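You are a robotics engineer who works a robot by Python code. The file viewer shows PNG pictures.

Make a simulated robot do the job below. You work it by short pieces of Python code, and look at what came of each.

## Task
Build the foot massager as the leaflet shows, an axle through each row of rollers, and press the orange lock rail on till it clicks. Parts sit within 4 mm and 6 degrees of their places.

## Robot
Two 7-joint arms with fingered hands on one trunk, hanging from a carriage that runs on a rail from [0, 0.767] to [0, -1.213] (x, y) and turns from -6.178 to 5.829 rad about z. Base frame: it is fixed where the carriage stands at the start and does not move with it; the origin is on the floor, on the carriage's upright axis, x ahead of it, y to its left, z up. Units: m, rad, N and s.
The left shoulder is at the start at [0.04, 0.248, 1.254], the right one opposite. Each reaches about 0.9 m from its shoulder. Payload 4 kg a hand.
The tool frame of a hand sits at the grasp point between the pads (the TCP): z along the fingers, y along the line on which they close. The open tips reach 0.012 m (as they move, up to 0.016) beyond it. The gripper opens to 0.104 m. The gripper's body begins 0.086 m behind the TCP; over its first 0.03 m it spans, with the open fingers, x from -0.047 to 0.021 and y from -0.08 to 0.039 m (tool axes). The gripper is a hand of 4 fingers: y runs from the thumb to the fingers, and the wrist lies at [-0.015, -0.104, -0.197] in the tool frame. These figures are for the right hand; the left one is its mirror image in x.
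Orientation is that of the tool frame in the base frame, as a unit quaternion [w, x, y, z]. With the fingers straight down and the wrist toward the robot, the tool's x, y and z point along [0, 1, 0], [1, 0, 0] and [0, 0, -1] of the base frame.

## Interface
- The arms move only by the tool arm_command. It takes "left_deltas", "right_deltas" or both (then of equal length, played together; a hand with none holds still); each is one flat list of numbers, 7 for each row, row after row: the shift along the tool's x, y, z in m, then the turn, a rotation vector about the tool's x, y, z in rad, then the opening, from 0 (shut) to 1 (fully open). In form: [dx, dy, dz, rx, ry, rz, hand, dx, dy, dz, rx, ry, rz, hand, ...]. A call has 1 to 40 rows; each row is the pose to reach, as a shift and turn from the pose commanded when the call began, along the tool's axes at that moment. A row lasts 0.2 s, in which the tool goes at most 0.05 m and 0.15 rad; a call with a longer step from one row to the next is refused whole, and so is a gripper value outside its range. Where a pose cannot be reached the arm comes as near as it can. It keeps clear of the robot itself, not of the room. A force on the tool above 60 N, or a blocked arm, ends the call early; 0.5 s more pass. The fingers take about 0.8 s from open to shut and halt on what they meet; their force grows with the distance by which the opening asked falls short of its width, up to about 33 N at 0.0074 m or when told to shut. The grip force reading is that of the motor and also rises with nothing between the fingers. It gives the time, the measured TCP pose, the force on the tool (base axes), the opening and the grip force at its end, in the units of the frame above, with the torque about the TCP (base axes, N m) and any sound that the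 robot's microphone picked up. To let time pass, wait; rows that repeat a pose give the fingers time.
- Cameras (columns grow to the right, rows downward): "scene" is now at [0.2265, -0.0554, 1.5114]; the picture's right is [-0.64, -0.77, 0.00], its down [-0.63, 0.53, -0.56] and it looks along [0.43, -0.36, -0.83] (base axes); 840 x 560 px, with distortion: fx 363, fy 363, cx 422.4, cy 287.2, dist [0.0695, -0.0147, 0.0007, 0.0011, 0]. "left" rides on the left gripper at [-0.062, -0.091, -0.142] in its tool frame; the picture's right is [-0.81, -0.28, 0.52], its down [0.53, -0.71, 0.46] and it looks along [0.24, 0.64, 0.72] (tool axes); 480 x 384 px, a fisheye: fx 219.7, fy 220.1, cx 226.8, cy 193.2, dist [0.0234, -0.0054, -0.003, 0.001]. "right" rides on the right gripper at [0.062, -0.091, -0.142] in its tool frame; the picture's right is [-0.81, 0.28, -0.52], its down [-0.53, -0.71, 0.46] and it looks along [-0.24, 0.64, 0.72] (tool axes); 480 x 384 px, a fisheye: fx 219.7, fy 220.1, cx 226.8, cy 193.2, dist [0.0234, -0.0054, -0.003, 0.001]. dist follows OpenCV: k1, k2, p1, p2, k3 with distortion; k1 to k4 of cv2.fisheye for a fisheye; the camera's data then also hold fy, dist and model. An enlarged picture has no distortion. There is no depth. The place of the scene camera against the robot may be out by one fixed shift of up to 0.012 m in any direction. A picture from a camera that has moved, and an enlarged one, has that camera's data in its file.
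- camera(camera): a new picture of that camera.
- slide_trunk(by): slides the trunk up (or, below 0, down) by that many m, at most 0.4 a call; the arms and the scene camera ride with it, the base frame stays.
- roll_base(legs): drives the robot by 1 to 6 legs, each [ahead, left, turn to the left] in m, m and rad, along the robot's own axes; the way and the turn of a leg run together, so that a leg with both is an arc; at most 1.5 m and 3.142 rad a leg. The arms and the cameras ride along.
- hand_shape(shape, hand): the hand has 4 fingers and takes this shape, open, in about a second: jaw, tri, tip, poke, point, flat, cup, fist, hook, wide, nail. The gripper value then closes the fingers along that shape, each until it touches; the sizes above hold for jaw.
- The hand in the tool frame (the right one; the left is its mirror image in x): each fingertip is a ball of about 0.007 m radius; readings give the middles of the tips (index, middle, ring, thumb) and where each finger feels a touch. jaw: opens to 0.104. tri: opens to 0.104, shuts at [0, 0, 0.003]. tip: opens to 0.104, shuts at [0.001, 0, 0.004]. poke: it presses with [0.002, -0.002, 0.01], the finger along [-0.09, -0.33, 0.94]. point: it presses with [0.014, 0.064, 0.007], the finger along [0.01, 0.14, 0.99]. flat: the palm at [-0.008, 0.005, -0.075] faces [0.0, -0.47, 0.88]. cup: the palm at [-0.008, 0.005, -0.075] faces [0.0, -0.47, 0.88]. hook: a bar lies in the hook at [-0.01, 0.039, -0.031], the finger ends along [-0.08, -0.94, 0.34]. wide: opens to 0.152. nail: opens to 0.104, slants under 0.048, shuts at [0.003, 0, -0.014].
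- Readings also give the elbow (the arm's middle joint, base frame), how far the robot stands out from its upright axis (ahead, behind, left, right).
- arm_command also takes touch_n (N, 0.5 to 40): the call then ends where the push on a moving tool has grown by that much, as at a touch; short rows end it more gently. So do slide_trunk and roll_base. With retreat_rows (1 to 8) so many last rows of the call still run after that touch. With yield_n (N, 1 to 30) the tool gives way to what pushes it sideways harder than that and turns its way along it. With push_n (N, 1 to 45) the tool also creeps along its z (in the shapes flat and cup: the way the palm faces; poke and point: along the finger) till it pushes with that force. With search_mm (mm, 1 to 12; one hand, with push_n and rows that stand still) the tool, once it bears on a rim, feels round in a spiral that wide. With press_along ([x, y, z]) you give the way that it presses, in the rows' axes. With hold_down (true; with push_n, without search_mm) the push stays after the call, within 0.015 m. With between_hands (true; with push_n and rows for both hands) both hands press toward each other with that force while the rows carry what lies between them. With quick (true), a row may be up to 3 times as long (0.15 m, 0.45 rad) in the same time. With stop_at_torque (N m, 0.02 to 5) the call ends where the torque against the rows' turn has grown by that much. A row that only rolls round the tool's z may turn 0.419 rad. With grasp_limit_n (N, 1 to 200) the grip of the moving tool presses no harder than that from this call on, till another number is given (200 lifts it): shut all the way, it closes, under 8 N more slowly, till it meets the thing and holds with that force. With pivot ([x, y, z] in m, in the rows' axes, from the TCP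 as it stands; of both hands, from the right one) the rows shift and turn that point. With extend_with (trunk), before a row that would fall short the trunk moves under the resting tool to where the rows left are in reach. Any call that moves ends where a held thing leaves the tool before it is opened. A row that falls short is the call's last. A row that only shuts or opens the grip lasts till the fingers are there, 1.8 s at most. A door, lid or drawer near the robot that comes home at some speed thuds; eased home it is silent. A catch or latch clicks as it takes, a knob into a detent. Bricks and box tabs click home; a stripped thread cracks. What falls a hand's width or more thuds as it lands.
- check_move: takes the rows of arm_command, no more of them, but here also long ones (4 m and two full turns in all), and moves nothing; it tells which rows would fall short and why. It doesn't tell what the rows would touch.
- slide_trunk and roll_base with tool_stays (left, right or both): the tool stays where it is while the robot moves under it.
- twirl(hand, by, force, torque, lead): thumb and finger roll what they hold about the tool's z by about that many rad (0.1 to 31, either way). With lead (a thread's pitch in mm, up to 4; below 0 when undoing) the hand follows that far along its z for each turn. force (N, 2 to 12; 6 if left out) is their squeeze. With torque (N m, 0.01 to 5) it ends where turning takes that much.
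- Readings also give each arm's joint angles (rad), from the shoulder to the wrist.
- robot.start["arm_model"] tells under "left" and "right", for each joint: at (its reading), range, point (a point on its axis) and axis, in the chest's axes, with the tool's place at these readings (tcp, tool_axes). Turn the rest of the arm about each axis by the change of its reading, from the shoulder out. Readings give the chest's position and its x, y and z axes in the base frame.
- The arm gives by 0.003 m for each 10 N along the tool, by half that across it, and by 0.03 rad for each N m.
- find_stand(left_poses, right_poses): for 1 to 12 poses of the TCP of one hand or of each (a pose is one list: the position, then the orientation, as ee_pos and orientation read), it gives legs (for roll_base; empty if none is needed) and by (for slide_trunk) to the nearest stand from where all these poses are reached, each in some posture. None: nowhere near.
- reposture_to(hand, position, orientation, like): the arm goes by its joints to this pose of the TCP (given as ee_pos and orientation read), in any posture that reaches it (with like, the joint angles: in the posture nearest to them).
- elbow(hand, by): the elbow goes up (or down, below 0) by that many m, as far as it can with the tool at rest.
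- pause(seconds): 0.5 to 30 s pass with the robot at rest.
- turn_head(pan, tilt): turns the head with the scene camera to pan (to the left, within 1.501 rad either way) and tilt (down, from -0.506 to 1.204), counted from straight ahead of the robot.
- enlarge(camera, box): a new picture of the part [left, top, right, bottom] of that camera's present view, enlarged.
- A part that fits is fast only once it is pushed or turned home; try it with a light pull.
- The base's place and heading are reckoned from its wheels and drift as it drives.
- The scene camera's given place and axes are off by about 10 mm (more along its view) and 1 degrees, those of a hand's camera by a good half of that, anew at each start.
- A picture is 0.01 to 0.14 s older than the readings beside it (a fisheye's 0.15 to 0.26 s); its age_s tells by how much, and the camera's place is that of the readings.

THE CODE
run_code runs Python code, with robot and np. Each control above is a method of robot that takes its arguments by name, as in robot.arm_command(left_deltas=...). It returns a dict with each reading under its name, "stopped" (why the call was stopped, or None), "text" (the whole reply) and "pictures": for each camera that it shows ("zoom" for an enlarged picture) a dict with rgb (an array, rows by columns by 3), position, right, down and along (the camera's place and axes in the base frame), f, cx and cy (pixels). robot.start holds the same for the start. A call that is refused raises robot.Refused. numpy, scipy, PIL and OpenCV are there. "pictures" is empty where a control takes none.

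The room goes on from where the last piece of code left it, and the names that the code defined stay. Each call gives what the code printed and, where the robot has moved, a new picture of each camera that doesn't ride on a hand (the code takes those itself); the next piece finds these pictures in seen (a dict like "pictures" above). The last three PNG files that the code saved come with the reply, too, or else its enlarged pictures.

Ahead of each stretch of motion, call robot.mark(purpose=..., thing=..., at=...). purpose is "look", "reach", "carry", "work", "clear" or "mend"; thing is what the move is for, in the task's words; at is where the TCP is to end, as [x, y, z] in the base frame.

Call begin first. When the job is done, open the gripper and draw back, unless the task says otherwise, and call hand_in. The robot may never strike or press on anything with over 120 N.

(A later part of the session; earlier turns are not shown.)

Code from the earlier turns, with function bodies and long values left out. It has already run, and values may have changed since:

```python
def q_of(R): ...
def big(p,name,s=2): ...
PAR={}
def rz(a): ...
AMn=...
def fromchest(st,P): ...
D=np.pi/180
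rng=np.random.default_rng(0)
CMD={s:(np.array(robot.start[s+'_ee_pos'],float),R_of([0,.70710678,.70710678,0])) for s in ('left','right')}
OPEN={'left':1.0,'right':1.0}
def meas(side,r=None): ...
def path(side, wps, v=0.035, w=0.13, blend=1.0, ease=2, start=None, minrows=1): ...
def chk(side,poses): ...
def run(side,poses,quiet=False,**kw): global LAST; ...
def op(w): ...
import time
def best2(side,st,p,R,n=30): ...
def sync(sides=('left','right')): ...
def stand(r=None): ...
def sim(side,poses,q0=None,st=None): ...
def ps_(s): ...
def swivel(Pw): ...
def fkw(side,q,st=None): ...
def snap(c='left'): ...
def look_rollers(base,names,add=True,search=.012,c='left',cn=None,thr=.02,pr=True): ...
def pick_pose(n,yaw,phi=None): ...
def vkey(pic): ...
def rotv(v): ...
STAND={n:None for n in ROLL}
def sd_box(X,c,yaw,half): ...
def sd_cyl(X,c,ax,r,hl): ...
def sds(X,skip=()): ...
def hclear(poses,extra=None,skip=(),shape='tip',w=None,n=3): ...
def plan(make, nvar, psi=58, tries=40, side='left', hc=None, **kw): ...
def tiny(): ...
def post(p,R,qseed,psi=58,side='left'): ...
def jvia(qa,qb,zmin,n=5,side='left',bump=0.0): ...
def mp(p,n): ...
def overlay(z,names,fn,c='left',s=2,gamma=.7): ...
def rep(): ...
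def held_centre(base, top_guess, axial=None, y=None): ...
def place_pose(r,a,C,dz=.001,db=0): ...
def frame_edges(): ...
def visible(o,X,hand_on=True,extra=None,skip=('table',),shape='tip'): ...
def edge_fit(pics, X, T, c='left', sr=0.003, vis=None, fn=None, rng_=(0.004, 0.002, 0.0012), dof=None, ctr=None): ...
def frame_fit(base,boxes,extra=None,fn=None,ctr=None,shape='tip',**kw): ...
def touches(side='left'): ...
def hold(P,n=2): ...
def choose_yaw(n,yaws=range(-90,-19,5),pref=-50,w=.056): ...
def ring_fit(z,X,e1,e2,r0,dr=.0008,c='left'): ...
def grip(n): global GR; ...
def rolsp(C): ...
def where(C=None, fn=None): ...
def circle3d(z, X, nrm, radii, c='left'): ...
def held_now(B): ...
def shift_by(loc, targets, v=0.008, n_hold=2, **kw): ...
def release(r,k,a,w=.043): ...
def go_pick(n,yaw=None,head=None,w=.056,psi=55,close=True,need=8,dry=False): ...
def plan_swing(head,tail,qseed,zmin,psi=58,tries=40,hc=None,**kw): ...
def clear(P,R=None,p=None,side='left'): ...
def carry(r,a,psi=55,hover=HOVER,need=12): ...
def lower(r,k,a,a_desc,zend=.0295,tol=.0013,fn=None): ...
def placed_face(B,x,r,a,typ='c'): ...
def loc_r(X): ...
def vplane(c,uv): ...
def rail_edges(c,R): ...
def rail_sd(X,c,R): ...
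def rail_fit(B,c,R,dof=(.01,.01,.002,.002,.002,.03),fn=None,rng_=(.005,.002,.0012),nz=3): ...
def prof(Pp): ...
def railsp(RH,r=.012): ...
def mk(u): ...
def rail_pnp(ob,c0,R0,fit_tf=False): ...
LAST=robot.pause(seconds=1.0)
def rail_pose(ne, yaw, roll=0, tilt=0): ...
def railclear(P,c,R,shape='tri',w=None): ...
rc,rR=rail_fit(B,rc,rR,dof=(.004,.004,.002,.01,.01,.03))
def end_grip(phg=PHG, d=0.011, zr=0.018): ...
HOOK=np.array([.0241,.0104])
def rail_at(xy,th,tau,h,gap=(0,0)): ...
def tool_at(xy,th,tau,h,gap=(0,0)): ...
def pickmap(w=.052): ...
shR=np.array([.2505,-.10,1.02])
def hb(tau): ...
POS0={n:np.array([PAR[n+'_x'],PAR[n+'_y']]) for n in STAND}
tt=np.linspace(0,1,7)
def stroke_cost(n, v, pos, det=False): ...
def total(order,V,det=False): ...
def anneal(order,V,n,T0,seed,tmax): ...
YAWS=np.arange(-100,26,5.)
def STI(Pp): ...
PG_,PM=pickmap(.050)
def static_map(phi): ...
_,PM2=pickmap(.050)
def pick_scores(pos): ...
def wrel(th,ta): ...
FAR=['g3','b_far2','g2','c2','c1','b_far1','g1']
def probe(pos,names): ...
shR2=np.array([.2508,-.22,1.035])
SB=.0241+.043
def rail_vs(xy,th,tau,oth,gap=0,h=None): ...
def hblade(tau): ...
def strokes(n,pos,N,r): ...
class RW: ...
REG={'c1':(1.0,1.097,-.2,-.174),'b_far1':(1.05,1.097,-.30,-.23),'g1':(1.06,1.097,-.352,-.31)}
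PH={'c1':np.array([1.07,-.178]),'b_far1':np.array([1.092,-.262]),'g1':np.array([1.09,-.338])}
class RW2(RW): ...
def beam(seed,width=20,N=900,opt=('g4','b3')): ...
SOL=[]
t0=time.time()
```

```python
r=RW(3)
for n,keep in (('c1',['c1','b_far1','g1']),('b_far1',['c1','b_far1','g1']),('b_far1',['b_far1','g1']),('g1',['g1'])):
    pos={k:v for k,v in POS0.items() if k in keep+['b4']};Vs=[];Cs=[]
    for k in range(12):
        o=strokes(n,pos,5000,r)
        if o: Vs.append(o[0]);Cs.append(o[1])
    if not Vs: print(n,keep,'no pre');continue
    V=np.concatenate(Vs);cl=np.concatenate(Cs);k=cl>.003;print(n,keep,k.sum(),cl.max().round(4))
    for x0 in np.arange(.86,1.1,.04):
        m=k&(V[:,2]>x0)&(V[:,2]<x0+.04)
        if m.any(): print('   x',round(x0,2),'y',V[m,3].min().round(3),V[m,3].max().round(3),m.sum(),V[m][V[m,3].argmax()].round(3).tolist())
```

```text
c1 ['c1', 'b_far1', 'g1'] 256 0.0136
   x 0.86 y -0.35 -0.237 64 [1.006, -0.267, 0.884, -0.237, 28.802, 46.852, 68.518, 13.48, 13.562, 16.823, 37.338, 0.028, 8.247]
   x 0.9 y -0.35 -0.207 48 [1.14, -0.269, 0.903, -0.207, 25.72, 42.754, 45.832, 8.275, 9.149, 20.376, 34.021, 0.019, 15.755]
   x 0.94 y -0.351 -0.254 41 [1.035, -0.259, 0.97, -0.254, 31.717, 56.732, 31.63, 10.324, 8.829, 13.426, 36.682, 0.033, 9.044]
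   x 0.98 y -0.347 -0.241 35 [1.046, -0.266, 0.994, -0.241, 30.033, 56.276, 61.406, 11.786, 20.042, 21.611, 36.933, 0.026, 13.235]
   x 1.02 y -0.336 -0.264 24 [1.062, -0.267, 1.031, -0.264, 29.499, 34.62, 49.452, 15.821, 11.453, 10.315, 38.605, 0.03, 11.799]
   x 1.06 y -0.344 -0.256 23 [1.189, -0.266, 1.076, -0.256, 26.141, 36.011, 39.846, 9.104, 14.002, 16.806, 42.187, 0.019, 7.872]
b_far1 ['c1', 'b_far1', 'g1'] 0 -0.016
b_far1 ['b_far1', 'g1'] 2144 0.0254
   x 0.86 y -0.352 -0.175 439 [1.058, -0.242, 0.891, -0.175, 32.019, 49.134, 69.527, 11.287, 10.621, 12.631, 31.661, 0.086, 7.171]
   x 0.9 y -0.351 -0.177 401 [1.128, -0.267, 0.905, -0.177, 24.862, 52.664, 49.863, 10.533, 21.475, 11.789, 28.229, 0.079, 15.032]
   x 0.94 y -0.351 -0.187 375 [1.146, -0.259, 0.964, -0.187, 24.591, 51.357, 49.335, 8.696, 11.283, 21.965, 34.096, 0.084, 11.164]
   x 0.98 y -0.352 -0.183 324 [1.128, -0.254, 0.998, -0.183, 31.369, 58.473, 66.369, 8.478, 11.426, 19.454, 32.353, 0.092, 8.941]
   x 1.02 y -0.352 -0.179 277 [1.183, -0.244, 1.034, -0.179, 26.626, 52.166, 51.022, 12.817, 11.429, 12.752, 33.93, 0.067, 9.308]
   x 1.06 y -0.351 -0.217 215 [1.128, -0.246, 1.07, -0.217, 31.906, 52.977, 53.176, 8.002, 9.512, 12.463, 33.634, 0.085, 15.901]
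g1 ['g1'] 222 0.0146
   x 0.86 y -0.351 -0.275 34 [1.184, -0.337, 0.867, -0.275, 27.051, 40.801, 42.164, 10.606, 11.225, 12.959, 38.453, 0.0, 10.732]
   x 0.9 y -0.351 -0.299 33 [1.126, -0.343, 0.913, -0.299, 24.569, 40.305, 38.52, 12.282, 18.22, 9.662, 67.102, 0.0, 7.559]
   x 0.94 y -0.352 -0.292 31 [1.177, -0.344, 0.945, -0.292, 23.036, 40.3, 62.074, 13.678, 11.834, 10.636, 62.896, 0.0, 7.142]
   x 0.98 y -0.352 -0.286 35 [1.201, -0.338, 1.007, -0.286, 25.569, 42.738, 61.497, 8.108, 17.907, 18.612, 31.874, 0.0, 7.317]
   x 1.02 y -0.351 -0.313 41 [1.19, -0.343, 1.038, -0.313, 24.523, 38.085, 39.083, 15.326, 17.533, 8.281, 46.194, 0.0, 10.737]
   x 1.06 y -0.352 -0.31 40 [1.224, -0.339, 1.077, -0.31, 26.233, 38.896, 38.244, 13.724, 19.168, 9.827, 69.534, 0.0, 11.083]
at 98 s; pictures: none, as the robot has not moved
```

```python
import inspect, types, time
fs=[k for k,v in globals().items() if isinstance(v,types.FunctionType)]
print(len(fs))
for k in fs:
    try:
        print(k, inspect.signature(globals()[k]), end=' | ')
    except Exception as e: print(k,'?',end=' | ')
print()
print({k:round(v,4) if isinstance(v,float) else v for k,v in PAR.items()})
p=robot.camera(camera='scene')
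from PIL import Image
Image.fromarray(p['pictures']['scene']['rgb']).save('s.png')
```

```text
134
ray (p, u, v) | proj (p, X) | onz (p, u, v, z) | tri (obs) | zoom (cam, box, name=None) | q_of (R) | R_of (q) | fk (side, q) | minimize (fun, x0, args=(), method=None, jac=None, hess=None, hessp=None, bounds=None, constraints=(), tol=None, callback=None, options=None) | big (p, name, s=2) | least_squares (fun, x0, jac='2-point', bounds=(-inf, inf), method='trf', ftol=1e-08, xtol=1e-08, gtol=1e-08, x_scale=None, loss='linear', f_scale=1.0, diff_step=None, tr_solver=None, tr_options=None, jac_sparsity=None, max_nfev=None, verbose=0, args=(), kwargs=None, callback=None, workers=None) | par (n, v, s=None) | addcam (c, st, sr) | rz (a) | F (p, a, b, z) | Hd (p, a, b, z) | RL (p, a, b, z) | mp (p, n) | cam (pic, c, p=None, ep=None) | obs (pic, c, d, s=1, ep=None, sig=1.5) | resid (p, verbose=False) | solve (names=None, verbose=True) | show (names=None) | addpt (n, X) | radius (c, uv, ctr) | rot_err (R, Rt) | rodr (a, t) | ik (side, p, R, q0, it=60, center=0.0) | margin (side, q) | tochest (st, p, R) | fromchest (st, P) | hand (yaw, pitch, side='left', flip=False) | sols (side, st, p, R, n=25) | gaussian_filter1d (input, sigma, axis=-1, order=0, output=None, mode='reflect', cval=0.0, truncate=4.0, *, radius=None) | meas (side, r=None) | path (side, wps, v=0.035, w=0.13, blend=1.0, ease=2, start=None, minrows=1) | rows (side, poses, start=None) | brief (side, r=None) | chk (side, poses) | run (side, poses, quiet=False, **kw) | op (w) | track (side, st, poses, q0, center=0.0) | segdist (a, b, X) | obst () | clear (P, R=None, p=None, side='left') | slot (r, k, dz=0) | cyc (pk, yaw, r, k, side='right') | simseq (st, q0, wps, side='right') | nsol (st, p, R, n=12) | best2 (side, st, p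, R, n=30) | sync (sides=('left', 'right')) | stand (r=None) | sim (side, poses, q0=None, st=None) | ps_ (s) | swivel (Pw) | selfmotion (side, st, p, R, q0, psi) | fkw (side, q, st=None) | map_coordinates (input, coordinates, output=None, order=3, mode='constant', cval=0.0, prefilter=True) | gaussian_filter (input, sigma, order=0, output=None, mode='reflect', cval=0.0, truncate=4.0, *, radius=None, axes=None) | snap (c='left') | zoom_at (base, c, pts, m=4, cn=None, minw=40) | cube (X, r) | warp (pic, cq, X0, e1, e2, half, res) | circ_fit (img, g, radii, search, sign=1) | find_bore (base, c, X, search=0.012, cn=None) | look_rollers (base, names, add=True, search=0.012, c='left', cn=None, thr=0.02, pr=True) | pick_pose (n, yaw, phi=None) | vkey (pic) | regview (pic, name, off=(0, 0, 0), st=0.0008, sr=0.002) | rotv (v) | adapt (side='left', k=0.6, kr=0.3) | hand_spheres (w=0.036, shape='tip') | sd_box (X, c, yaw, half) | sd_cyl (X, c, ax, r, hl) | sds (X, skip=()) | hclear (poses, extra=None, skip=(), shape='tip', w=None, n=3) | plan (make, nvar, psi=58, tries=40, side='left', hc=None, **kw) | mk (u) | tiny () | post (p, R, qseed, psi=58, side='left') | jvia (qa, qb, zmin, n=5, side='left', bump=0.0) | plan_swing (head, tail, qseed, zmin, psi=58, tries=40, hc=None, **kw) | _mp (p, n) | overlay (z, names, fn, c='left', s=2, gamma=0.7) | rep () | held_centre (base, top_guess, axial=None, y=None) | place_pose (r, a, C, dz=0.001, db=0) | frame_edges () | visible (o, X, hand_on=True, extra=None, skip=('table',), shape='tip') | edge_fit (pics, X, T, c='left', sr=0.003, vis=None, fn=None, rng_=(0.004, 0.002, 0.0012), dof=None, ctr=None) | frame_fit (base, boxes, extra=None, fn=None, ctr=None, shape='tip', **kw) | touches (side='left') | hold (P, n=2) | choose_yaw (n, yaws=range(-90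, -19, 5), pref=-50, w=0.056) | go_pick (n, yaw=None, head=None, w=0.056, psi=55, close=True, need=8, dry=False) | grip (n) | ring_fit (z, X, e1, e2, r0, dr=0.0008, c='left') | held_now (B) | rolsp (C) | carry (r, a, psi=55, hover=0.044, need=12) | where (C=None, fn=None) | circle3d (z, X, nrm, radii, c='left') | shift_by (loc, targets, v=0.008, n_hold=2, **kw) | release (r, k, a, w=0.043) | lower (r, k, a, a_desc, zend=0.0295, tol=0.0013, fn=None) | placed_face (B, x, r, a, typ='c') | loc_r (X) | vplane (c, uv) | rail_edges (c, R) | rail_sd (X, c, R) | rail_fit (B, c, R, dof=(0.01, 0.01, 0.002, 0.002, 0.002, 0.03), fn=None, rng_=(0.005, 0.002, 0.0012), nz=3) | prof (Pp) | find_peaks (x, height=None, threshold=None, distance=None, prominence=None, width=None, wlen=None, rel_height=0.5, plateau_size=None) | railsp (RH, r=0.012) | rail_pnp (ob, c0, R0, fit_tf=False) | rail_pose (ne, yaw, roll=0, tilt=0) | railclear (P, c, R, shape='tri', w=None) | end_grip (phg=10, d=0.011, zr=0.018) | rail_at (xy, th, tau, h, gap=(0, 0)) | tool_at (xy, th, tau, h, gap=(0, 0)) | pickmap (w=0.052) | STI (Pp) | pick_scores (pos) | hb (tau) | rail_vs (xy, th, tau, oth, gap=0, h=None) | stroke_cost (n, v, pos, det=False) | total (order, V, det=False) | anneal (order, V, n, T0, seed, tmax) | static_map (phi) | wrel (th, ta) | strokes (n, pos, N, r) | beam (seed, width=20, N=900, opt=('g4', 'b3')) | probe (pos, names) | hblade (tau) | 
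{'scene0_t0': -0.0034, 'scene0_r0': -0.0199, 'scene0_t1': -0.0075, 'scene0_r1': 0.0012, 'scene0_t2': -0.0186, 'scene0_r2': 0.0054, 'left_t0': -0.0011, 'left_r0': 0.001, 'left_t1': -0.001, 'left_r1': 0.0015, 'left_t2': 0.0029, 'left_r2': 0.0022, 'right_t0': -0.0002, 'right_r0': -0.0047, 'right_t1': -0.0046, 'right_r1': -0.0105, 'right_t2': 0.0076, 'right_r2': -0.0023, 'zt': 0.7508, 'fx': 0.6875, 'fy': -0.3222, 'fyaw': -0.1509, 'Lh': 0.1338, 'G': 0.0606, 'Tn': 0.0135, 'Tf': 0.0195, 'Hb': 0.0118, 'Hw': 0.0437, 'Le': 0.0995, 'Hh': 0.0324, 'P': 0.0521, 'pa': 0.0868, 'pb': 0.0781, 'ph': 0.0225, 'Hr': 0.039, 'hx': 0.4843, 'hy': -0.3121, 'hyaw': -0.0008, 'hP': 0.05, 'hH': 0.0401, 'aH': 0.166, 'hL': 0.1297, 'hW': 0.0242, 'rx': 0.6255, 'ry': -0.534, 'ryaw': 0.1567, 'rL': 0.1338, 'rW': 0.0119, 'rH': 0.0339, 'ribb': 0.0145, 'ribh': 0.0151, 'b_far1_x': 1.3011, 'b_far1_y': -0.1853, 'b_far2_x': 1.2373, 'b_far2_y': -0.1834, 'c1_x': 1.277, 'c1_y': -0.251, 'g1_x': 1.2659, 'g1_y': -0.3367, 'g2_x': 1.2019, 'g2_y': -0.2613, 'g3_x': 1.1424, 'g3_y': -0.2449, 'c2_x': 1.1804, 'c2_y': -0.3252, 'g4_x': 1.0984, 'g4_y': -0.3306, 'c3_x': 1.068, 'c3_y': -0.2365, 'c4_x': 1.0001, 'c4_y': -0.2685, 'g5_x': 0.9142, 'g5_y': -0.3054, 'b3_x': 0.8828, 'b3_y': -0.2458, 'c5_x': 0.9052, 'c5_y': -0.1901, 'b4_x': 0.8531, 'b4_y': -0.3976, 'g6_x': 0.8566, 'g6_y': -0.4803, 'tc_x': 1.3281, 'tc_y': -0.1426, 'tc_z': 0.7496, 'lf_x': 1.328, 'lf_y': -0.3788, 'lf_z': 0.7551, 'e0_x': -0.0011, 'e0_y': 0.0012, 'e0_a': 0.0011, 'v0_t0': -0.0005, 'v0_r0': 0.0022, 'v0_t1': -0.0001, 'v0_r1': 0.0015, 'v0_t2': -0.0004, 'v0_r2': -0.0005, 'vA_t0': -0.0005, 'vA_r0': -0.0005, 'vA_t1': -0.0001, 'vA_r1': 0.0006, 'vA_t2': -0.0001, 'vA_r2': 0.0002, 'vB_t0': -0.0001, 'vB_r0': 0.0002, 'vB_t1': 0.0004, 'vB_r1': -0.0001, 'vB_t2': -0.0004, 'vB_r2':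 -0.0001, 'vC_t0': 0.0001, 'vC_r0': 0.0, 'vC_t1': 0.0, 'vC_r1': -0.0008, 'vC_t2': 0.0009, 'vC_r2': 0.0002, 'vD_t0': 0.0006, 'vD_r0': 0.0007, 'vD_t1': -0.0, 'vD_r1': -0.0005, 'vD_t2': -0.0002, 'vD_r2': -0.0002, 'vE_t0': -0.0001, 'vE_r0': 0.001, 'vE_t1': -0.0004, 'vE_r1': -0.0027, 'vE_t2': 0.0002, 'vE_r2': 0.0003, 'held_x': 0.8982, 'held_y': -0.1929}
at 98 s; pictures: s.png
```

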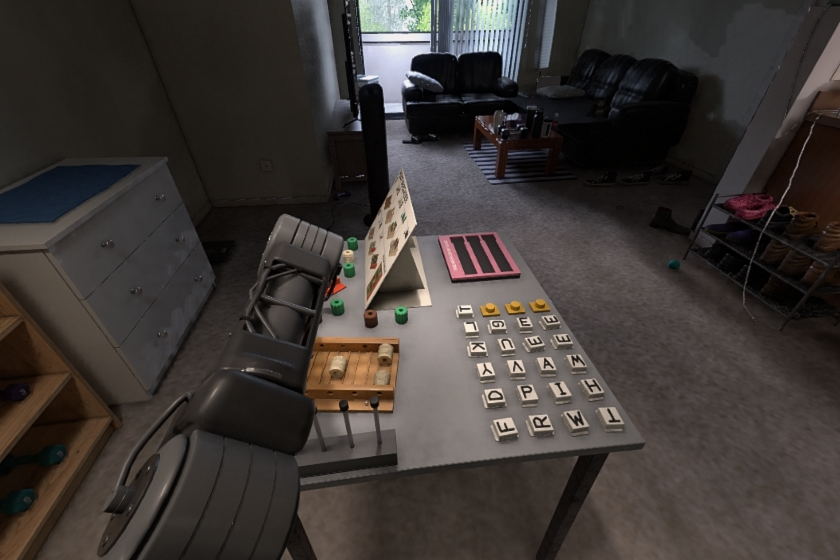

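```python
for n in ('g3','c2','b_far1'):
    for yaw,phi in ((0,20),(-30,33),(25,15)):
        p,R=pick_pose(n,yaw,phi)
        try: print(n,yaw,phi,robot.find_stand(left_poses=[[*map(float,p),*map(float,q_of(R))]])['text'][:150])
        except Exception as e: print(n,e)
im=np.zeros((151,302,3),np.uint8)
for k,M in enumerate((PM,PM2)):
    v=M.T[::-1];c=np.zeros((151,151,3),np.uint8)+255;c[v<.010]=(255,220,120);c[v<.004]=(255,120,60);c[v<0]=(160,0,0);c[75,:]=0;c[:,75]=0;c[::25,::25]=(0,0,255);im[:,151*k:151*(k+1)]=c
Image.fromarray(im).resize((1208,604),Image.NEAREST).save('pm.png')
print(POS0, YAWS)
```

```text
g3 0 20 legs: None
by: None
g3 -30 33 legs: None
by: None
g3 25 15 legs: None
by: None
c2 0 20 legs: None
by: None
c2 -30 33 legs: None
by: None
c2 25 15 legs: None
by: None
b_far1 0 20 legs: None
by: None
b_far1 -30 33 legs: None
by: None
b_far1 25 15 legs: None
by: None
{'b_far1': array([ 1.30112814, -0.18534294]), 'b_far2': array([ 1.23733648, -0.18340226]), 'c1': array([ 1.27696281, -0.2509638 ]), 'g1': array([ 1.26585117, -0.33665431]), 'g2': array([ 1.20192958, -0.26127537]), 'g3': array([ 1.14241087, -0.244891  ]), 'c2': array([ 1.18043398, -0.32522453]), 'g4': array([ 1.09839678, -0.3305889 ]), 'g5': array([ 0.91418695, -0.30541197]), 'b3': array([ 0.88284355, -0.24578888]), 'b4': array([ 0.85307336, -0.39759122]), 'g6': array([ 0.85659515, -0.48026684])} [-100.  -95.  -90.  -85.  -80.  -75.  -70.  -65.  -60.  -55.  -50.  -45.
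  -40.  -35.  -30.  -25.  -20.  -15.  -10.   -5.    0.    5.   10.   15.
   20.   25.]
at 98 s; pictures: scene, pm.png
```

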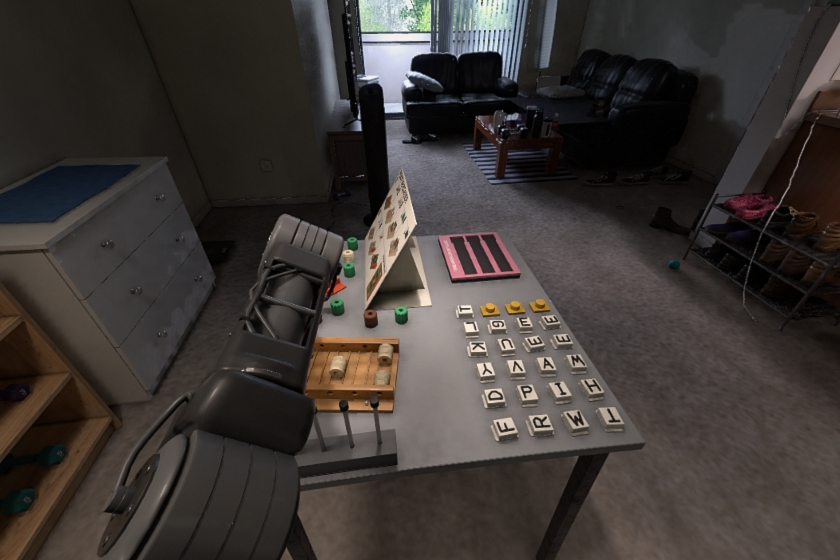

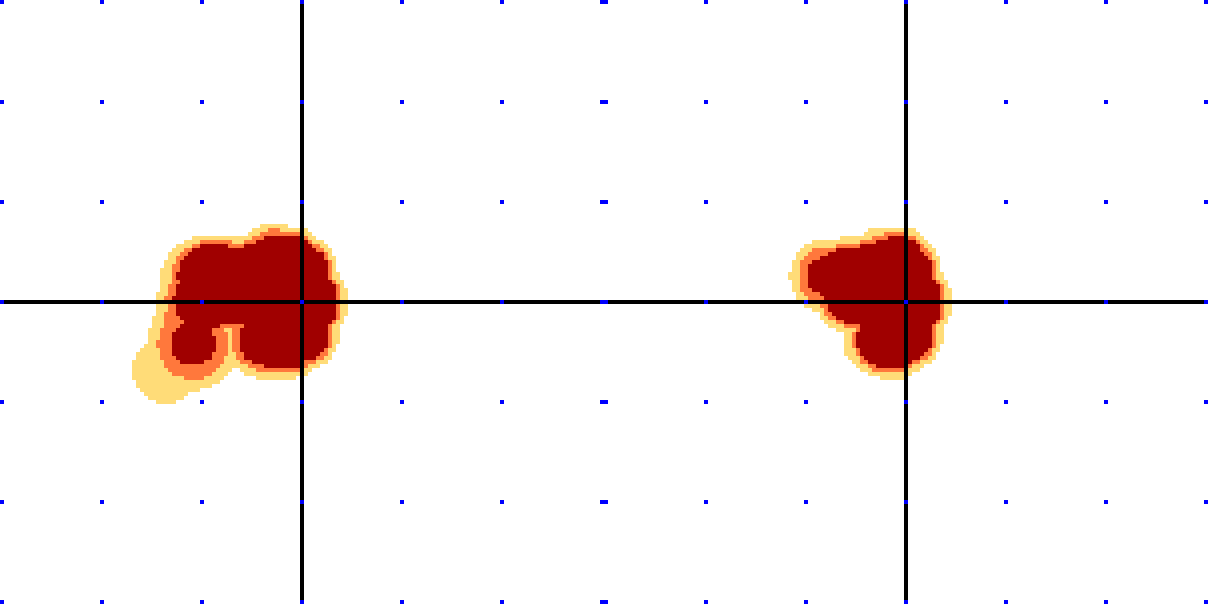

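```python
REG={'c1':(1.0,1.06,-.29,-.235),'b_far1':(1.06,1.097,-.29,-.22),'g1':(1.04,1.097,-.352,-.32)};PH={'c1':np.array([1.03,-.255]),'b_far1':np.array([1.095,-.25]),'g1':np.array([1.08,-.345])}
t0=time.time();SOL=[]
for seed in range(3):
    b=beam(seed,width=12,N=700)
    if b:
        SOL.append(b);print(seed,round(b[0]*1000,1),[(p[0],p[1][2:4].round(3).tolist(),round(p[2]*1000,1)) for p in b[1]]);print('   ',[(n,round(s*1000),y,ph) for n,s,y,ph in pick_scores(b[2])])
    print(time.time()-t0)
    if time.time()-t0>60:break
tiny()
```

```text
0 3.9 [('b3', [0.848, -0.309], np.float64(21.2)), ('g4', [0.987, -0.323], np.float64(7.0)), ('g3', [0.865, -0.242], np.float64(13.5)), ('g2', [0.923, -0.24], np.float64(7.9)), ('c2', [0.941, -0.194], np.float64(10.8)), ('b_far2', [1.011, -0.178], np.float64(10.7)), ('c1', [1.005, -0.271], np.float64(7.9)), ('b_far1', [1.075, -0.254], np.float64(14.2)), ('g1', [1.05, -0.349], np.float64(8.3))]
    [('c2', 8, -70.0, 33), ('c1', 4, -55.0, 33), ('g6', 19, 25.0, 33), ('g3', 9, -60.0, 33), ('g2', 32, -70.0, 33), ('g5', 8, -100.0, 45), ('g4', 26, -65.0, 33), ('g1', 14, -55.0, 33), ('b_far2', 64, -55.0, 33), ('b_far1', 48, -40.0, 33), ('b3', 17, -100.0, 33), ('b4', 18, -45.0, 45)]
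11.411112070083618
1 4.8 [('b3', [0.84, -0.291], np.float64(15.5)), ('g4', [0.969, -0.336], np.float64(10.3)), ('g3', [0.869, -0.229], np.float64(10.4)), ('c2', [0.962, -0.224], np.float64(9.2)), ('g2', [1.03, -0.334], np.float64(11.5)), ('b_far2', [1.029, -0.181], np.float64(4.8)), ('c1', [1.025, -0.276], np.float64(5.1)), ('b_far1', [1.082, -0.26], np.float64(7.7)), ('g1', [1.079, -0.345], np.float64(6.5))]
    [('c2', 15, -60.0, 33), ('c1', 8, -35.0, 33), ('g3', 32, -95.0, 33), ('g6', 19, 25.0, 33), ('g5', 13, -35.0, 45), ('g4', 10, -60.0, 33), ('g2', 15, -30.0, 33), ('g1', 9, -25.0, 33), ('b_far2', 60, -50.0, 33), ('b_far1', 39, -40.0, 33), ('b4', 16, -40.0, 45), ('b3', 16, -100.0, 33)]
23.65199899673462
2 5.7 [('g4', [0.976, -0.336], np.float64(7.1)), ('b3', [0.873, -0.251], np.float64(13.2)), ('g3', [0.866, -0.202], np.float64(12.5)), ('c2', [0.952, -0.263], np.float64(8.2)), ('g2', [1.02, -0.337], np.float64(7.8)), ('b_far2', [1.006, -0.175], np.float64(11.1)), ('c1', [1.043, -0.278], np.float64(5.7)), ('b_far1', [1.096, -0.265], np.float64(8.1)), ('g1', [1.067, -0.35], np.float64(6.1))]
    [('c2', 9, -80.0, 33), ('c1', 6, -30.0, 33), ('g6', 19, 25.0, 33), ('g3', 15, -100.0, 33), ('g5', 8, -80.0, 45), ('g4', 10, -15.0, 33), ('g2', 15, -35.0, 33), ('g1', 12, -50.0, 33), ('b_far2', 84, -55.0, 33), ('b3', 45, -100.0, 33), ('b_far1', 21, -30.0, 33), ('b4', 18, -45.0, 45)]
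37.32140135765076
at 98 s; pictures: t.png
```

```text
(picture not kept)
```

```python
print(stand(),rc,rR.round(3),AMn['left']['rg'].round(2).tolist())
pe,Re=end_grip();pg=rc+rR@pe;Rg=rR@Re;print(pg.round(4),Rg.round(3))
st0=stand()
for nm,st in (('A',st0),('R',(st0[0]+.206,st0[1],st0[2]-.10)),('R2',(st0[0]+.16,st0[1],st0[2]-.09)),('R3',(st0[0]+.26,st0[1],st0[2]-.10))):
    o=best2('left',st,pg,Rg,40);print(nm,fromchest(st,np.array([[.04,.2483,0]])).round(3),len(o))
    for x in o[:5]: print('   ',x,round(swivel(fkw('left',x[2],st)[2])))
print(fkw('right',LAST['right_joint angles'])[2].round(3),meas('right')[0])
print(LAST['text'][-900:])
```

```text
(-0.273, -1.5418928136504855, 1.1196) [ 0.94434275 -0.22366329  0.76297019] [[-0.671 -0.     0.741]
 [ 0.741 -0.004  0.671]
 [ 0.002  1.     0.003]] [[-1.15, 2.97], [-0.4, 2.57], [-2.57, 2.57], [0.03, 2.51], [-2.86, 2.86], [-2.01, 2.01], [-3.0, 3.0]]
[ 0.8737 -0.118   0.7509] [[-0.847  0.     0.532]
 [-0.532  0.004 -0.847]
 [-0.002 -1.    -0.003]]
A [[ 0.249 -0.306  1.12 ]] 24
    (0.58, 0.067, array([ 2.11,  1.98,  1.87,  0.54, -1.31, -1.42,  0.96]), array([ 0.53, -0.17,  1.03])) 48
    (0.51, 0.05, array([ 2.36,  1.98,  1.3 ,  0.54, -0.97, -1.5 ,  1.  ]), array([ 0.53, -0.18,  1.01])) 68
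    (0.48, 0.042, array([ 2.45,  2.  ,  1.07,  0.54, -0.83, -1.53,  1.02]), array([ 0.53, -0.18,  1.01])) 77
    (0.46, 0.036, array([ 2.51,  2.01,  0.93,  0.54, -0.73, -1.55,  1.04]), array([ 0.53, -0.19,  1.  ])) 82
    (0.38, 0.013, array([-0.65,  0.67,  2.18,  0.54, -2.  ,  1.46, -1.68]), array([ 0.47, -0.14,  0.94])) -167
R [[ 0.249 -0.1    1.02 ]] 28
    (0.67, 0.171, array([-0.47,  0.45,  1.67,  1.43,  1.2 , -1.34,  2.19]), array([0.41, 0.03, 0.77])) -154
    (0.66, 0.173, array([-0.49,  0.44,  1.66,  1.43,  1.22, -1.32,  2.2 ]), array([0.41, 0.04, 0.77])) -153
    (0.63, 0.099, array([ 2.29,  1.2 ,  1.68,  1.43,  1.99,  1.38, -2.33]), array([ 0.56, -0.16,  1.08])) 45
    (0.63, 0.123, array([-0.47,  1.94, -1.67,  1.43, -1.3 , -1.26,  0.77]), array([ 0.56, -0.13,  1.1 ])) 34
    (0.6, 0.178, array([-0.55,  0.44,  1.63,  1.43,  1.28, -1.27,  2.21]), array([0.41, 0.05, 0.78])) -148
R2 [[ 0.249 -0.146  1.03 ]] 21
    (0.46, 0.06, array([ 1.83,  1.29,  1.91,  1.35, -1.  , -1.54,  0.87]), array([ 0.57, -0.2 ,  1.04])) 61
    (0.45, 0.057, array([ 1.78,  1.28,  1.94,  1.35, -0.98, -1.56,  0.87]), array([ 0.57, -0.2 ,  1.03])) 62
    (0.4, 0.133, array([ 0.23,  1.93, -2.17,  1.35,  1.6 ,  1.15, -2.4 ]), array([ 0.56, -0.1 ,  1.11])) 20
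    (0.37, 0.069, array([-0.16,  0.54,  1.97,  1.35,  0.85, -1.64,  1.94]), array([ 0.44, -0.09,  0.77])) 177
    (0.36, 0.032, array([ 1.43,  1.23,  2.14,  1.35, -0.83, -1.65,  0.95]), array([ 0.57, -0.22,  1.  ])) 72
R3 [[ 0.249 -0.046  1.02 ]] 30
    (0.67, 0.128, array([ 2.29,  1.11,  1.77,  1.49, -1.15, -1.28,  0.8 ]), array([ 0.56, -0.13,  1.09])) 41
    (0.55, 0.154, array([-0.53,  2.01, -1.51,  1.49,  1.86,  1.16, -2.39]), array([ 0.56, -0.09,  1.11])) 29
    (0.52, 0.146, array([-0.63,  2.02, -1.47,  1.49, -1.24, -1.19,  0.77]), array([ 0.56, -0.11,  1.11])) 33
    (0.46, 0.047, array([ 1.62,  1.  ,  2.01,  1.49, -0.8 , -1.54,  0.98]), array([ 0.54, -0.19,  1.01])) 69
    (0.41, 0.224, array([ 0.75,  2.16, -2.02,  1.49,  1.13,  0.59, -2.33]), array([0.53, 0.08, 1.13])) -22
[[-0.175 -0.318  1.12 ]
 [-0.247 -0.32   1.12 ]
 [-0.315 -0.367  1.17 ]
 [-0.465 -0.505  1.277]
 [-0.391 -0.567  1.212]
 [-0.217 -0.638  1.064]
 [-0.216 -0.671  1.02 ]] [-0.1993 -0.7413  0.868 ]
.864, 0.024, 0.445, -2.262]
left_elbow: [0.573, -0.3273, 1.1404]
right_ee_pos: [-0.1993, -0.7413, 0.868]
right_orientation: [0.0, 1.0, 0.015, 0.0]
right_wrist_force: [-0.5, -1.1, 0.0]
right_mean force: [0.04, 0.0, -0.02]
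right_torque: [0.0, -0.01, -0.02]
right_width: 0.1018
right_finger_force: 0.1
right_shape: tri
right_fingertips: [[0.0092, 0.058, 0.0033], [-0.0092, 0.0591, 0.0042], [-0.0248, -0.0079, -0.0545], [-0.0003, -0.0599, 0.002]]
right_joint angles: [-0.731, 2.342, 0.464, 2.33, 0.881, -0.817, 1.733]
right_elbow: [-0.4634, -0.5026, 1.2775]
left joints allow a turn about the tool's z of: [0.349, -0.349]
trunk travel left (down, up): [-0.322, 0.441]
robot x, y, heading: [-0.0032, -0.2715, -1.543]
stands out: [0.539, 0.114, 1.006, 0.55]
chest position: [-0.0005, -0.273, 1.1196]
chest axes: [[0.0289, -0.9996, 0.0], [0.9996, 0.0289, 0.0], [0.0, 0.0, 1.0]]
head pan, tilt: [1.421, 0.62]
at 98 s; pictures: none, as the robot has not moved
```

```python
DL=np.array([0,.206,-.10]);pre=pg-.065*Rg[:,2]
pc,Rc=CMD['left']
head=[(pc+[0,0,.025],Rc,None,.5),(pc+[0,0,.06],Rc),(pc+[-.01,0,.10],Rc)]
tail=[(pre-DL,Rg,op(.032))]
qs=np.array([2.29,1.2,1.68,1.43,-1.15,-1.38,.8])
P=plan_swing(head,tail,qs,PAR['zt']+.11,psi=42,tries=50,hc=(30,5,0,dict(shape='tri')))
print(hclear(P[3:],shape='tri'),railclear(P,rc,rR),railclear(P[3:],rc,rR),chk('left',P).split('\n')[0])
s=sim('left',P);print(np.array([t[0] for t in s['T']])[::3].round(2));print(np.array([p[0] for p in P])[::3].round(3))
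Pb=[(pre-DL+DL*[0,t,0],Rg,op(.032)) for t in np.linspace(0,1,6)]+[(pre-DL*[0,0,t],Rg,op(.032)) for t in np.linspace(1,0,6)]
print(hclear(Pb,shape='tri'),railclear(Pb,rc,rR))
```

```text
plan 6.74 [ 0.41  0.31 -1.    0.01 -1.   -0.69  0.54] 29 rows psi 33 {'e': np.float64(0.0001), 'm': 0.0, 'c': 0.163, 'q': array([ 2.97,  1.21,  1.16,  1.5 , -1.37, -1.32,  0.67]), 'el': array([ 0.56, -0.3 ,  1.21]), 'dq': 0.19}
[(19, 'farwall', 25, 24), (33, 'b3', 23, 2), (51, 'base', 25, 24)] (8, 0, 4) (71, 0, 4) every row is in reach
[[ 2.39  1.34  1.81  0.88  0.06  0.44 -2.29]
 [ 2.56  1.16  1.57  1.04  0.22  0.47 -2.45]
 [ 2.44  1.05  1.61  1.29  0.31  0.11 -2.26]
 [ 2.49  1.04  1.64  1.44  0.39 -0.33 -2.12]
 [ 2.79  1.07  1.52  1.53  0.12 -0.67 -1.8 ]
 [ 2.97  1.09  1.4   1.58 -0.26 -0.8  -1.32]
 [ 2.97  1.1   1.35  1.59 -0.61 -0.89 -0.76]
 [ 2.97  1.13  1.29  1.58 -0.92 -1.   -0.24]
 [ 2.97  1.15  1.23  1.56 -1.18 -1.11  0.23]
 [ 2.97  1.2   1.17  1.51 -1.35 -1.29  0.62]]
[[ 0.955 -0.186  0.779]
 [ 0.949 -0.186  0.856]
 [ 0.957 -0.174  0.883]
 [ 0.967 -0.177  0.898]
 [ 0.965 -0.203  0.907]
 [ 0.947 -0.233  0.901]
 [ 0.922 -0.254  0.889]
 [ 0.895 -0.266  0.875]
 [ 0.868 -0.268  0.864]
 [ 0.843 -0.269  0.853]]
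[(19, 'farwall', 0, 24), (39, 'b3', 0, 2), (51, 'base', 0, 24)] (43, 11, 4)
at 98 s; pictures: scene
```

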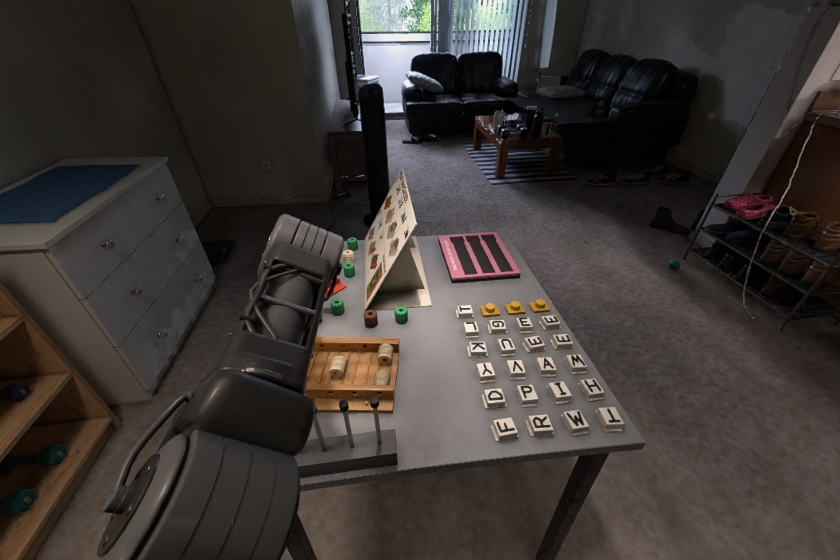

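```python
def plan_swing2(head,tail,qseed,zmin,psi=50,tries=120,hc=None,amp=(.35,.06),mmin=.2,**kw):
    Ph=path('left',head,**kw) if head else [(*CMD['left'],OPEN['left'])];qa=sim('left',Ph)['T'][-1][0];cache={};best=None
    def mk(u):
        key=round(u[0]*2)/2
        if key not in cache: cache[key]=post(tail[0][0],tail[0][1],qseed,psi+20*key)
        V=jvia(qa,cache[key],zmin);n=len(V);t=(np.arange(n)+1)/(n+1)
        V=[(p+np.sin(np.pi*a)*np.array([amp[1]*u[4],amp[1]*u[5],.04*abs(u[6])]),rotv(amp[0]*(u[1:4]*np.sin(np.pi*a)+.6*u[7:10]*np.sin(2*np.pi*a)))@R) for a,(p,R) in zip(t,V)]
        return list(head)+V+list(tail)
    for k in range(tries):
        u=np.zeros(10) if k==0 else np.clip((best[1] if k>tries//4 else 0)+rng.normal(0,.5 if k<=tries//4 else (.3 if k<tries*.6 else .12),10),-1,1)
        P=path('left',mk(u),**kw);s=sim('left',P);ps=swivel(s['T'][-1][2])
        c=s['e']*800+max(0,abs(ps-psi)-6)/10+max(0,s['dq']-.18)*8+max(0,mmin-s['m'])*12+max(0,.03-s['c'])*100+len(P)*.05+.1*u@u
        if hc is not None:c+=max(0,hc[0]-hclear(P[hc[1]:len(P)-hc[2]],**hc[3])[0][0])*.3
        if best is None or c<best[0]:best=(c,u,P,s,ps)
    print('plan',round(best[0],2),best[1].round(2),len(best[2]),'rows psi',round(best[4]),ps_(best[3]));return best[2]
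pre=pg-.07*Rg[:,2]+[0,0,.018];tail=[(pre-DL,Rg,op(.032))]
t0=time.time();P=plan_swing2(head,tail,qs,PAR['zt']+.11,psi=45,tries=200,hc=(30,5,0,dict(shape='tri')));print(time.time()-t0)
print(hclear(P[3:],shape='tri'),railclear(P,rc,rR),railclear(P[3:],rc,rR),chk('left',P).split('\n')[0])
s=sim('left',P);print(np.array([t[0] for t in s['T']])[::3].round(2));print(np.array([p[0] for p in P])[::3].round(3));tiny()
```

```text
plan 1.74 [ 0.37  0.44 -0.6   0.37 -0.35 -0.    0.15 -0.05  0.16  0.31] 31 rows psi 43 {'e': np.float64(0.0001), 'm': 0.29, 'c': 0.163, 'q': array([ 2.68,  1.21,  1.3 ,  1.53, -1.27, -1.45,  0.71]), 'el': array([ 0.56, -0.33,  1.2 ]), 'dq': 0.17}
14.091409683227539
[(37, 'farwall', 26, 24), (49, 'b3', 23, 16), (69, 'base', 27, 24)] (8, 0, 4) (70, 0, 4) every row is in reach
[[ 2.39  1.34  1.81  0.88  0.06  0.44 -2.29]
 [ 2.56  1.16  1.58  1.04  0.22  0.47 -2.44]
 [ 2.3   1.08  1.65  1.2   0.27  0.24 -2.15]
 [ 1.92  1.04  1.81  1.3   0.42 -0.02 -1.81]
 [ 2.01  1.06  1.85  1.41  0.44 -0.41 -1.64]
 [ 2.3   1.11  1.72  1.5   0.06 -0.73 -1.26]
 [ 2.48  1.14  1.58  1.54 -0.34 -0.93 -0.81]
 [ 2.57  1.14  1.47  1.57 -0.68 -1.03 -0.35]
 [ 2.63  1.16  1.4   1.57 -0.94 -1.17  0.06]
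 [ 2.66  1.18  1.34  1.56 -1.16 -1.31  0.45]
 [ 2.68  1.21  1.3   1.53 -1.27 -1.45  0.71]]
[[ 0.955 -0.186  0.778]
 [ 0.949 -0.185  0.855]
 [ 0.963 -0.166  0.883]
 [ 0.98  -0.156  0.898]
 [ 0.985 -0.17   0.911]
 [ 0.971 -0.199  0.911]
 [ 0.946 -0.225  0.903]
 [ 0.917 -0.242  0.893]
 [ 0.887 -0.254  0.883]
 [ 0.858 -0.26   0.875]
 [ 0.836 -0.265  0.869]]
at 98 s; pictures: scene, t.png
```

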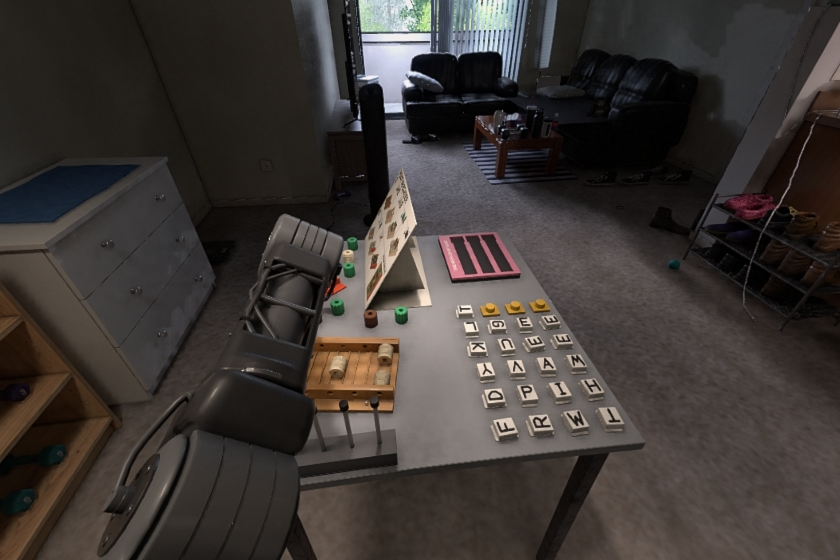

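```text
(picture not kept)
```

```python
robot.mark(purpose='reach',thing='orange lock rail (as a hook for the far rollers)',at=pg.tolist())
ok=run('left',hold(P,1))
B=snap();big(B,'l');print(look_rollers(B,list(STAND),add=False))
```

```text
t104.7 stop=None pos=[ 0.8357 -0.2637  0.8682] err=[-0.7  1.  -0.9] rerr=[0.  0.3 0.1] F=[-0.4, 0.1, -0.5] w=0.0314 g=0.1 q=[2.658, 1.213, 1.314, 1.531, -1.267, -1.447, 0.714] el=[0.5625, -0.3291, 1.1966] chest=[0.0004, -0.2714, 1.12]
    ["left joints allow a turn about the tool's z of: [2.443, -0.873]"]
b_far2 [-5.2 -5.2] 0.022 6.2 ok | c1 [-7.3 -2.8] 0.01 7.1 WEAK | g1 [-8.5 -8.3] 0.007 7.1 WEAK | g2 [9.4 7.4] 0.009 6.8 WEAK | g3 [ 2.8 11.2] 0.02 6.8 ok | c2 [ 0.7 -2.8] 0.022 6.2 ok | g4 [-11.2   4.3] 0.034 6.5 ok | g5 [-5.2  0.7] 0.059 6.5 ok | b3 [-4.7 -0.2] 0.06 6.5 ok | b4 [-3.8 -1.1] 0.056 6.5 ok | g6 [  6.1 -10. ] 0.011 7.1 WEAK | 
{'b_far2': array([ 1.23213648, -0.18860226,  0.78980479]), 'g3': array([ 1.14516087, -0.233741  ,  0.78980479]), 'c2': array([ 1.18108398, -0.32802453,  0.78980479]), 'g4': array([ 1.08719678, -0.3263389 ,  0.78980479]), 'g5': array([ 0.90898695, -0.30476197,  0.78980479]), 'b3': array([ 0.87809355, -0.24603888,  0.78980479]), 'b4': array([ 0.84922336, -0.39874122,  0.78980479])}
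at 105 s; pictures: scene, l.png
```

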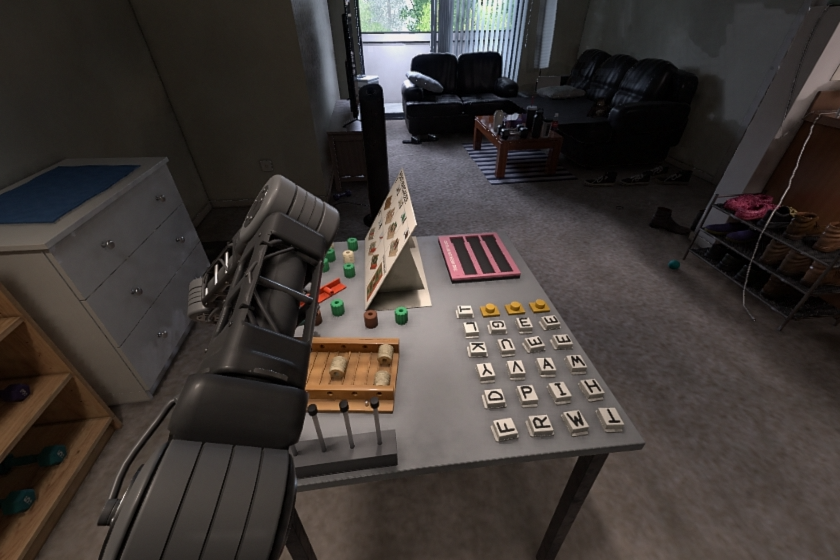

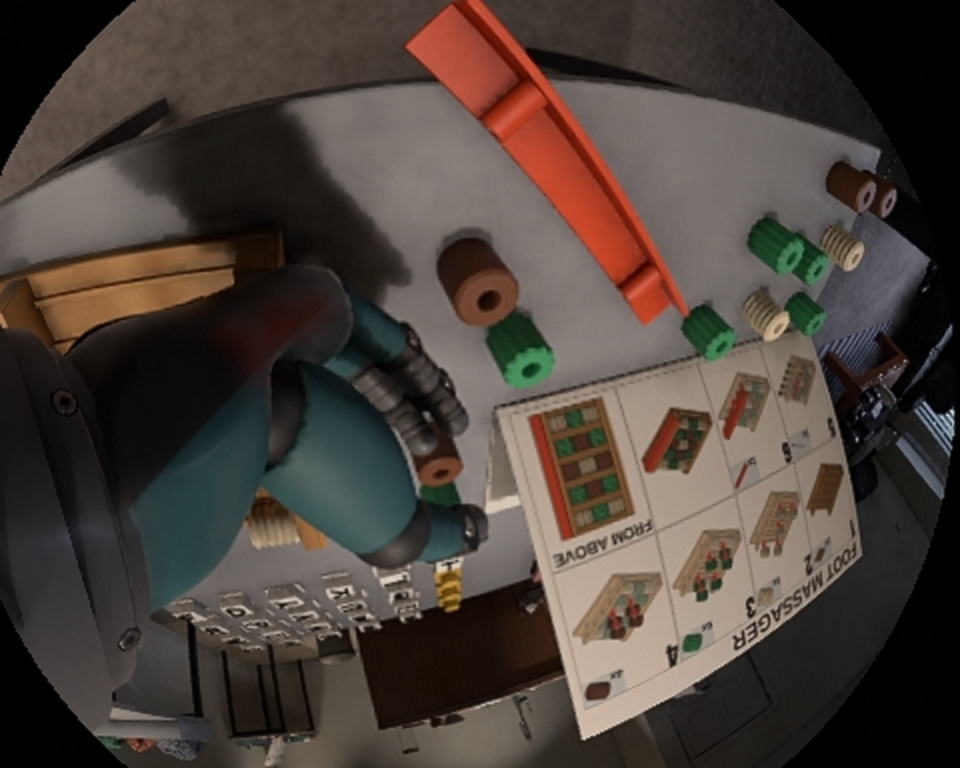

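```python
B_A=B;RA=meas('left')
LAST=robot.roll_base(legs=[[-.206,.0057,0]]);print(LAST['stopped'],LAST['chest position'],LAST['chest axes'][0],meas('left')[0])
B=snap();big(B,'l');o=look_rollers(B,['g5','b3','b4','g4','g3'],add=False)
sync();print(hclear([(meas('left')[0]+[0,0,-.1*t],meas('left')[1],op(.032)) for t in np.linspace(0,1,6)],shape='tri'))
c_,R_=rail_fit(B,rc,rR,rng_=(.008,.004,.0015),fn='rf')
```

```text
None [-0.001, -0.0674, 1.1213] [0.0276, -0.9996, -0.0005] [ 0.8363 -0.061   0.8672]
g5 [-3.2  8.2] 0.054 6.5 ok | b3 [-2.6  6.8] 0.056 6.5 ok | b4 [-2.3  8.9] 0.047 6.5 ok | g4 [-6.7 10. ] 0.045 6.5 ok | g3 [-7.3  9.2] 0.049 6.2 ok | 
[(76, 'table', 5, 14), (133, 'farwall', 3, 14), (138, 'base', 5, 14)]
rail shift [-3.3  4.4 -1.2] turn [-0.01  0.11 -0.05] sd [0.4 0.8 0.6] 374 0.14
at 107 s; pictures: scene, l.png, rf.png
```

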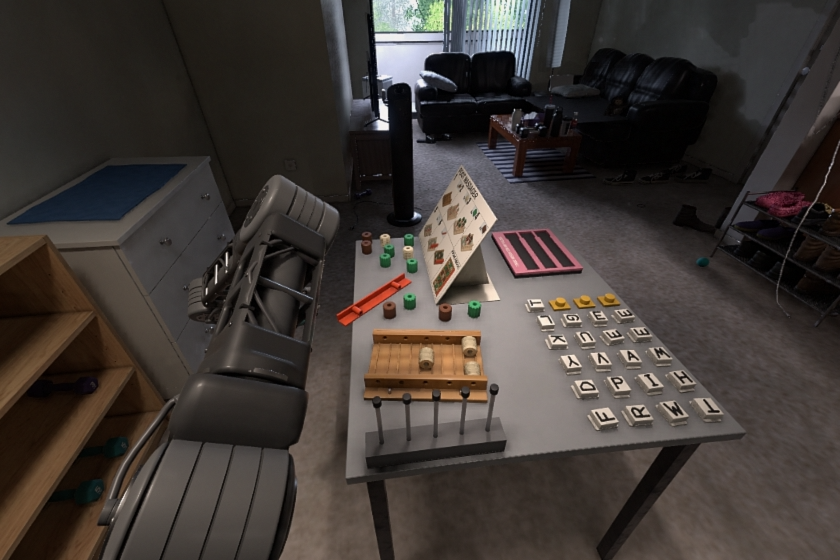

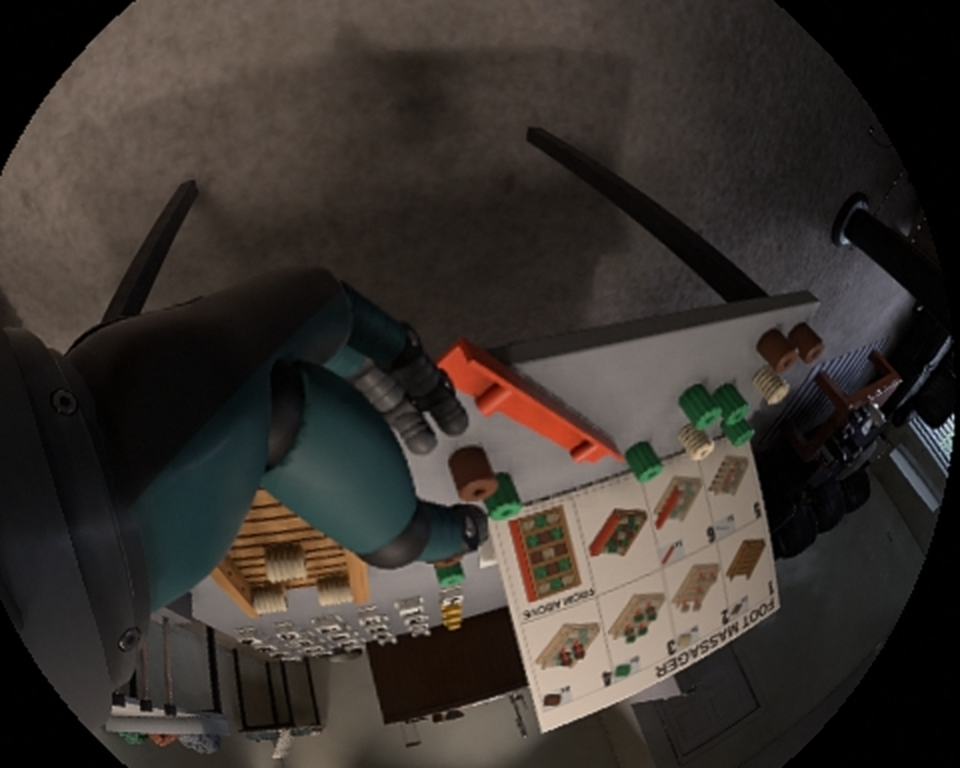

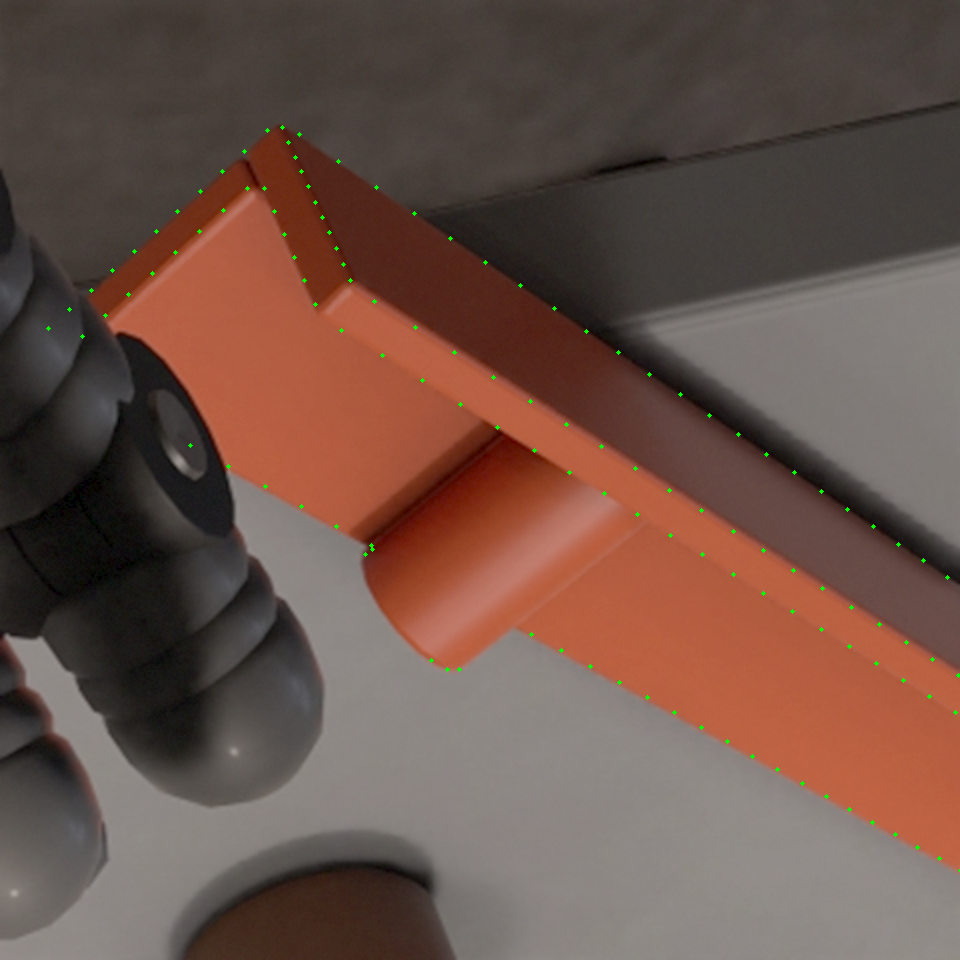

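```python
B_R=B;rc1,rR1=c_,R_
LAST=robot.slide_trunk(by=-.10);print(LAST['stopped'],LAST['chest position'],meas('left')[0],LAST['left_joint angles']);sync()
B=snap();big(B,'l');o=look_rollers(B,['g5','b3','b4','g4','g3'],add=False,search=.016)
c_,R_=rail_fit(B,rc1,rR1,rng_=(.005,.003,.0012),fn='rf',dof=(.006,.006,.004,.004,.004,.02))
print(LAST['left_fingertips'])
```

```text
None [-0.0005, -0.0681, 1.0195] [ 0.8355 -0.0603  0.7697] [2.66, 1.21, 1.312, 1.532, -1.269, -1.447, 0.714]
g5 [-2.6  7.3] 0.048 6.5 ok | b3 [-1.7  5.5] 0.052 6.5 ok | b4 [-1.2  6.9] 0.037 6.5 ok | g4 [-8.6 11.4] 0.037 6.2 ok | g3 [-10.1   9.9] 0.034 6.2 ok | 
rail shift [ 1.4 -4.  -0.2] turn [-0.21  0.27 -0.16] sd [0.6 1.4 0.5] 384 0.18
[[-0.0087, 0.0216, 0.0036], [0.009, 0.0238, 0.0036], [0.0255, -0.0075, -0.055], [0.0003, -0.0242, 0.0028]]
at 108 s; pictures: scene, l.png, rf.png
```

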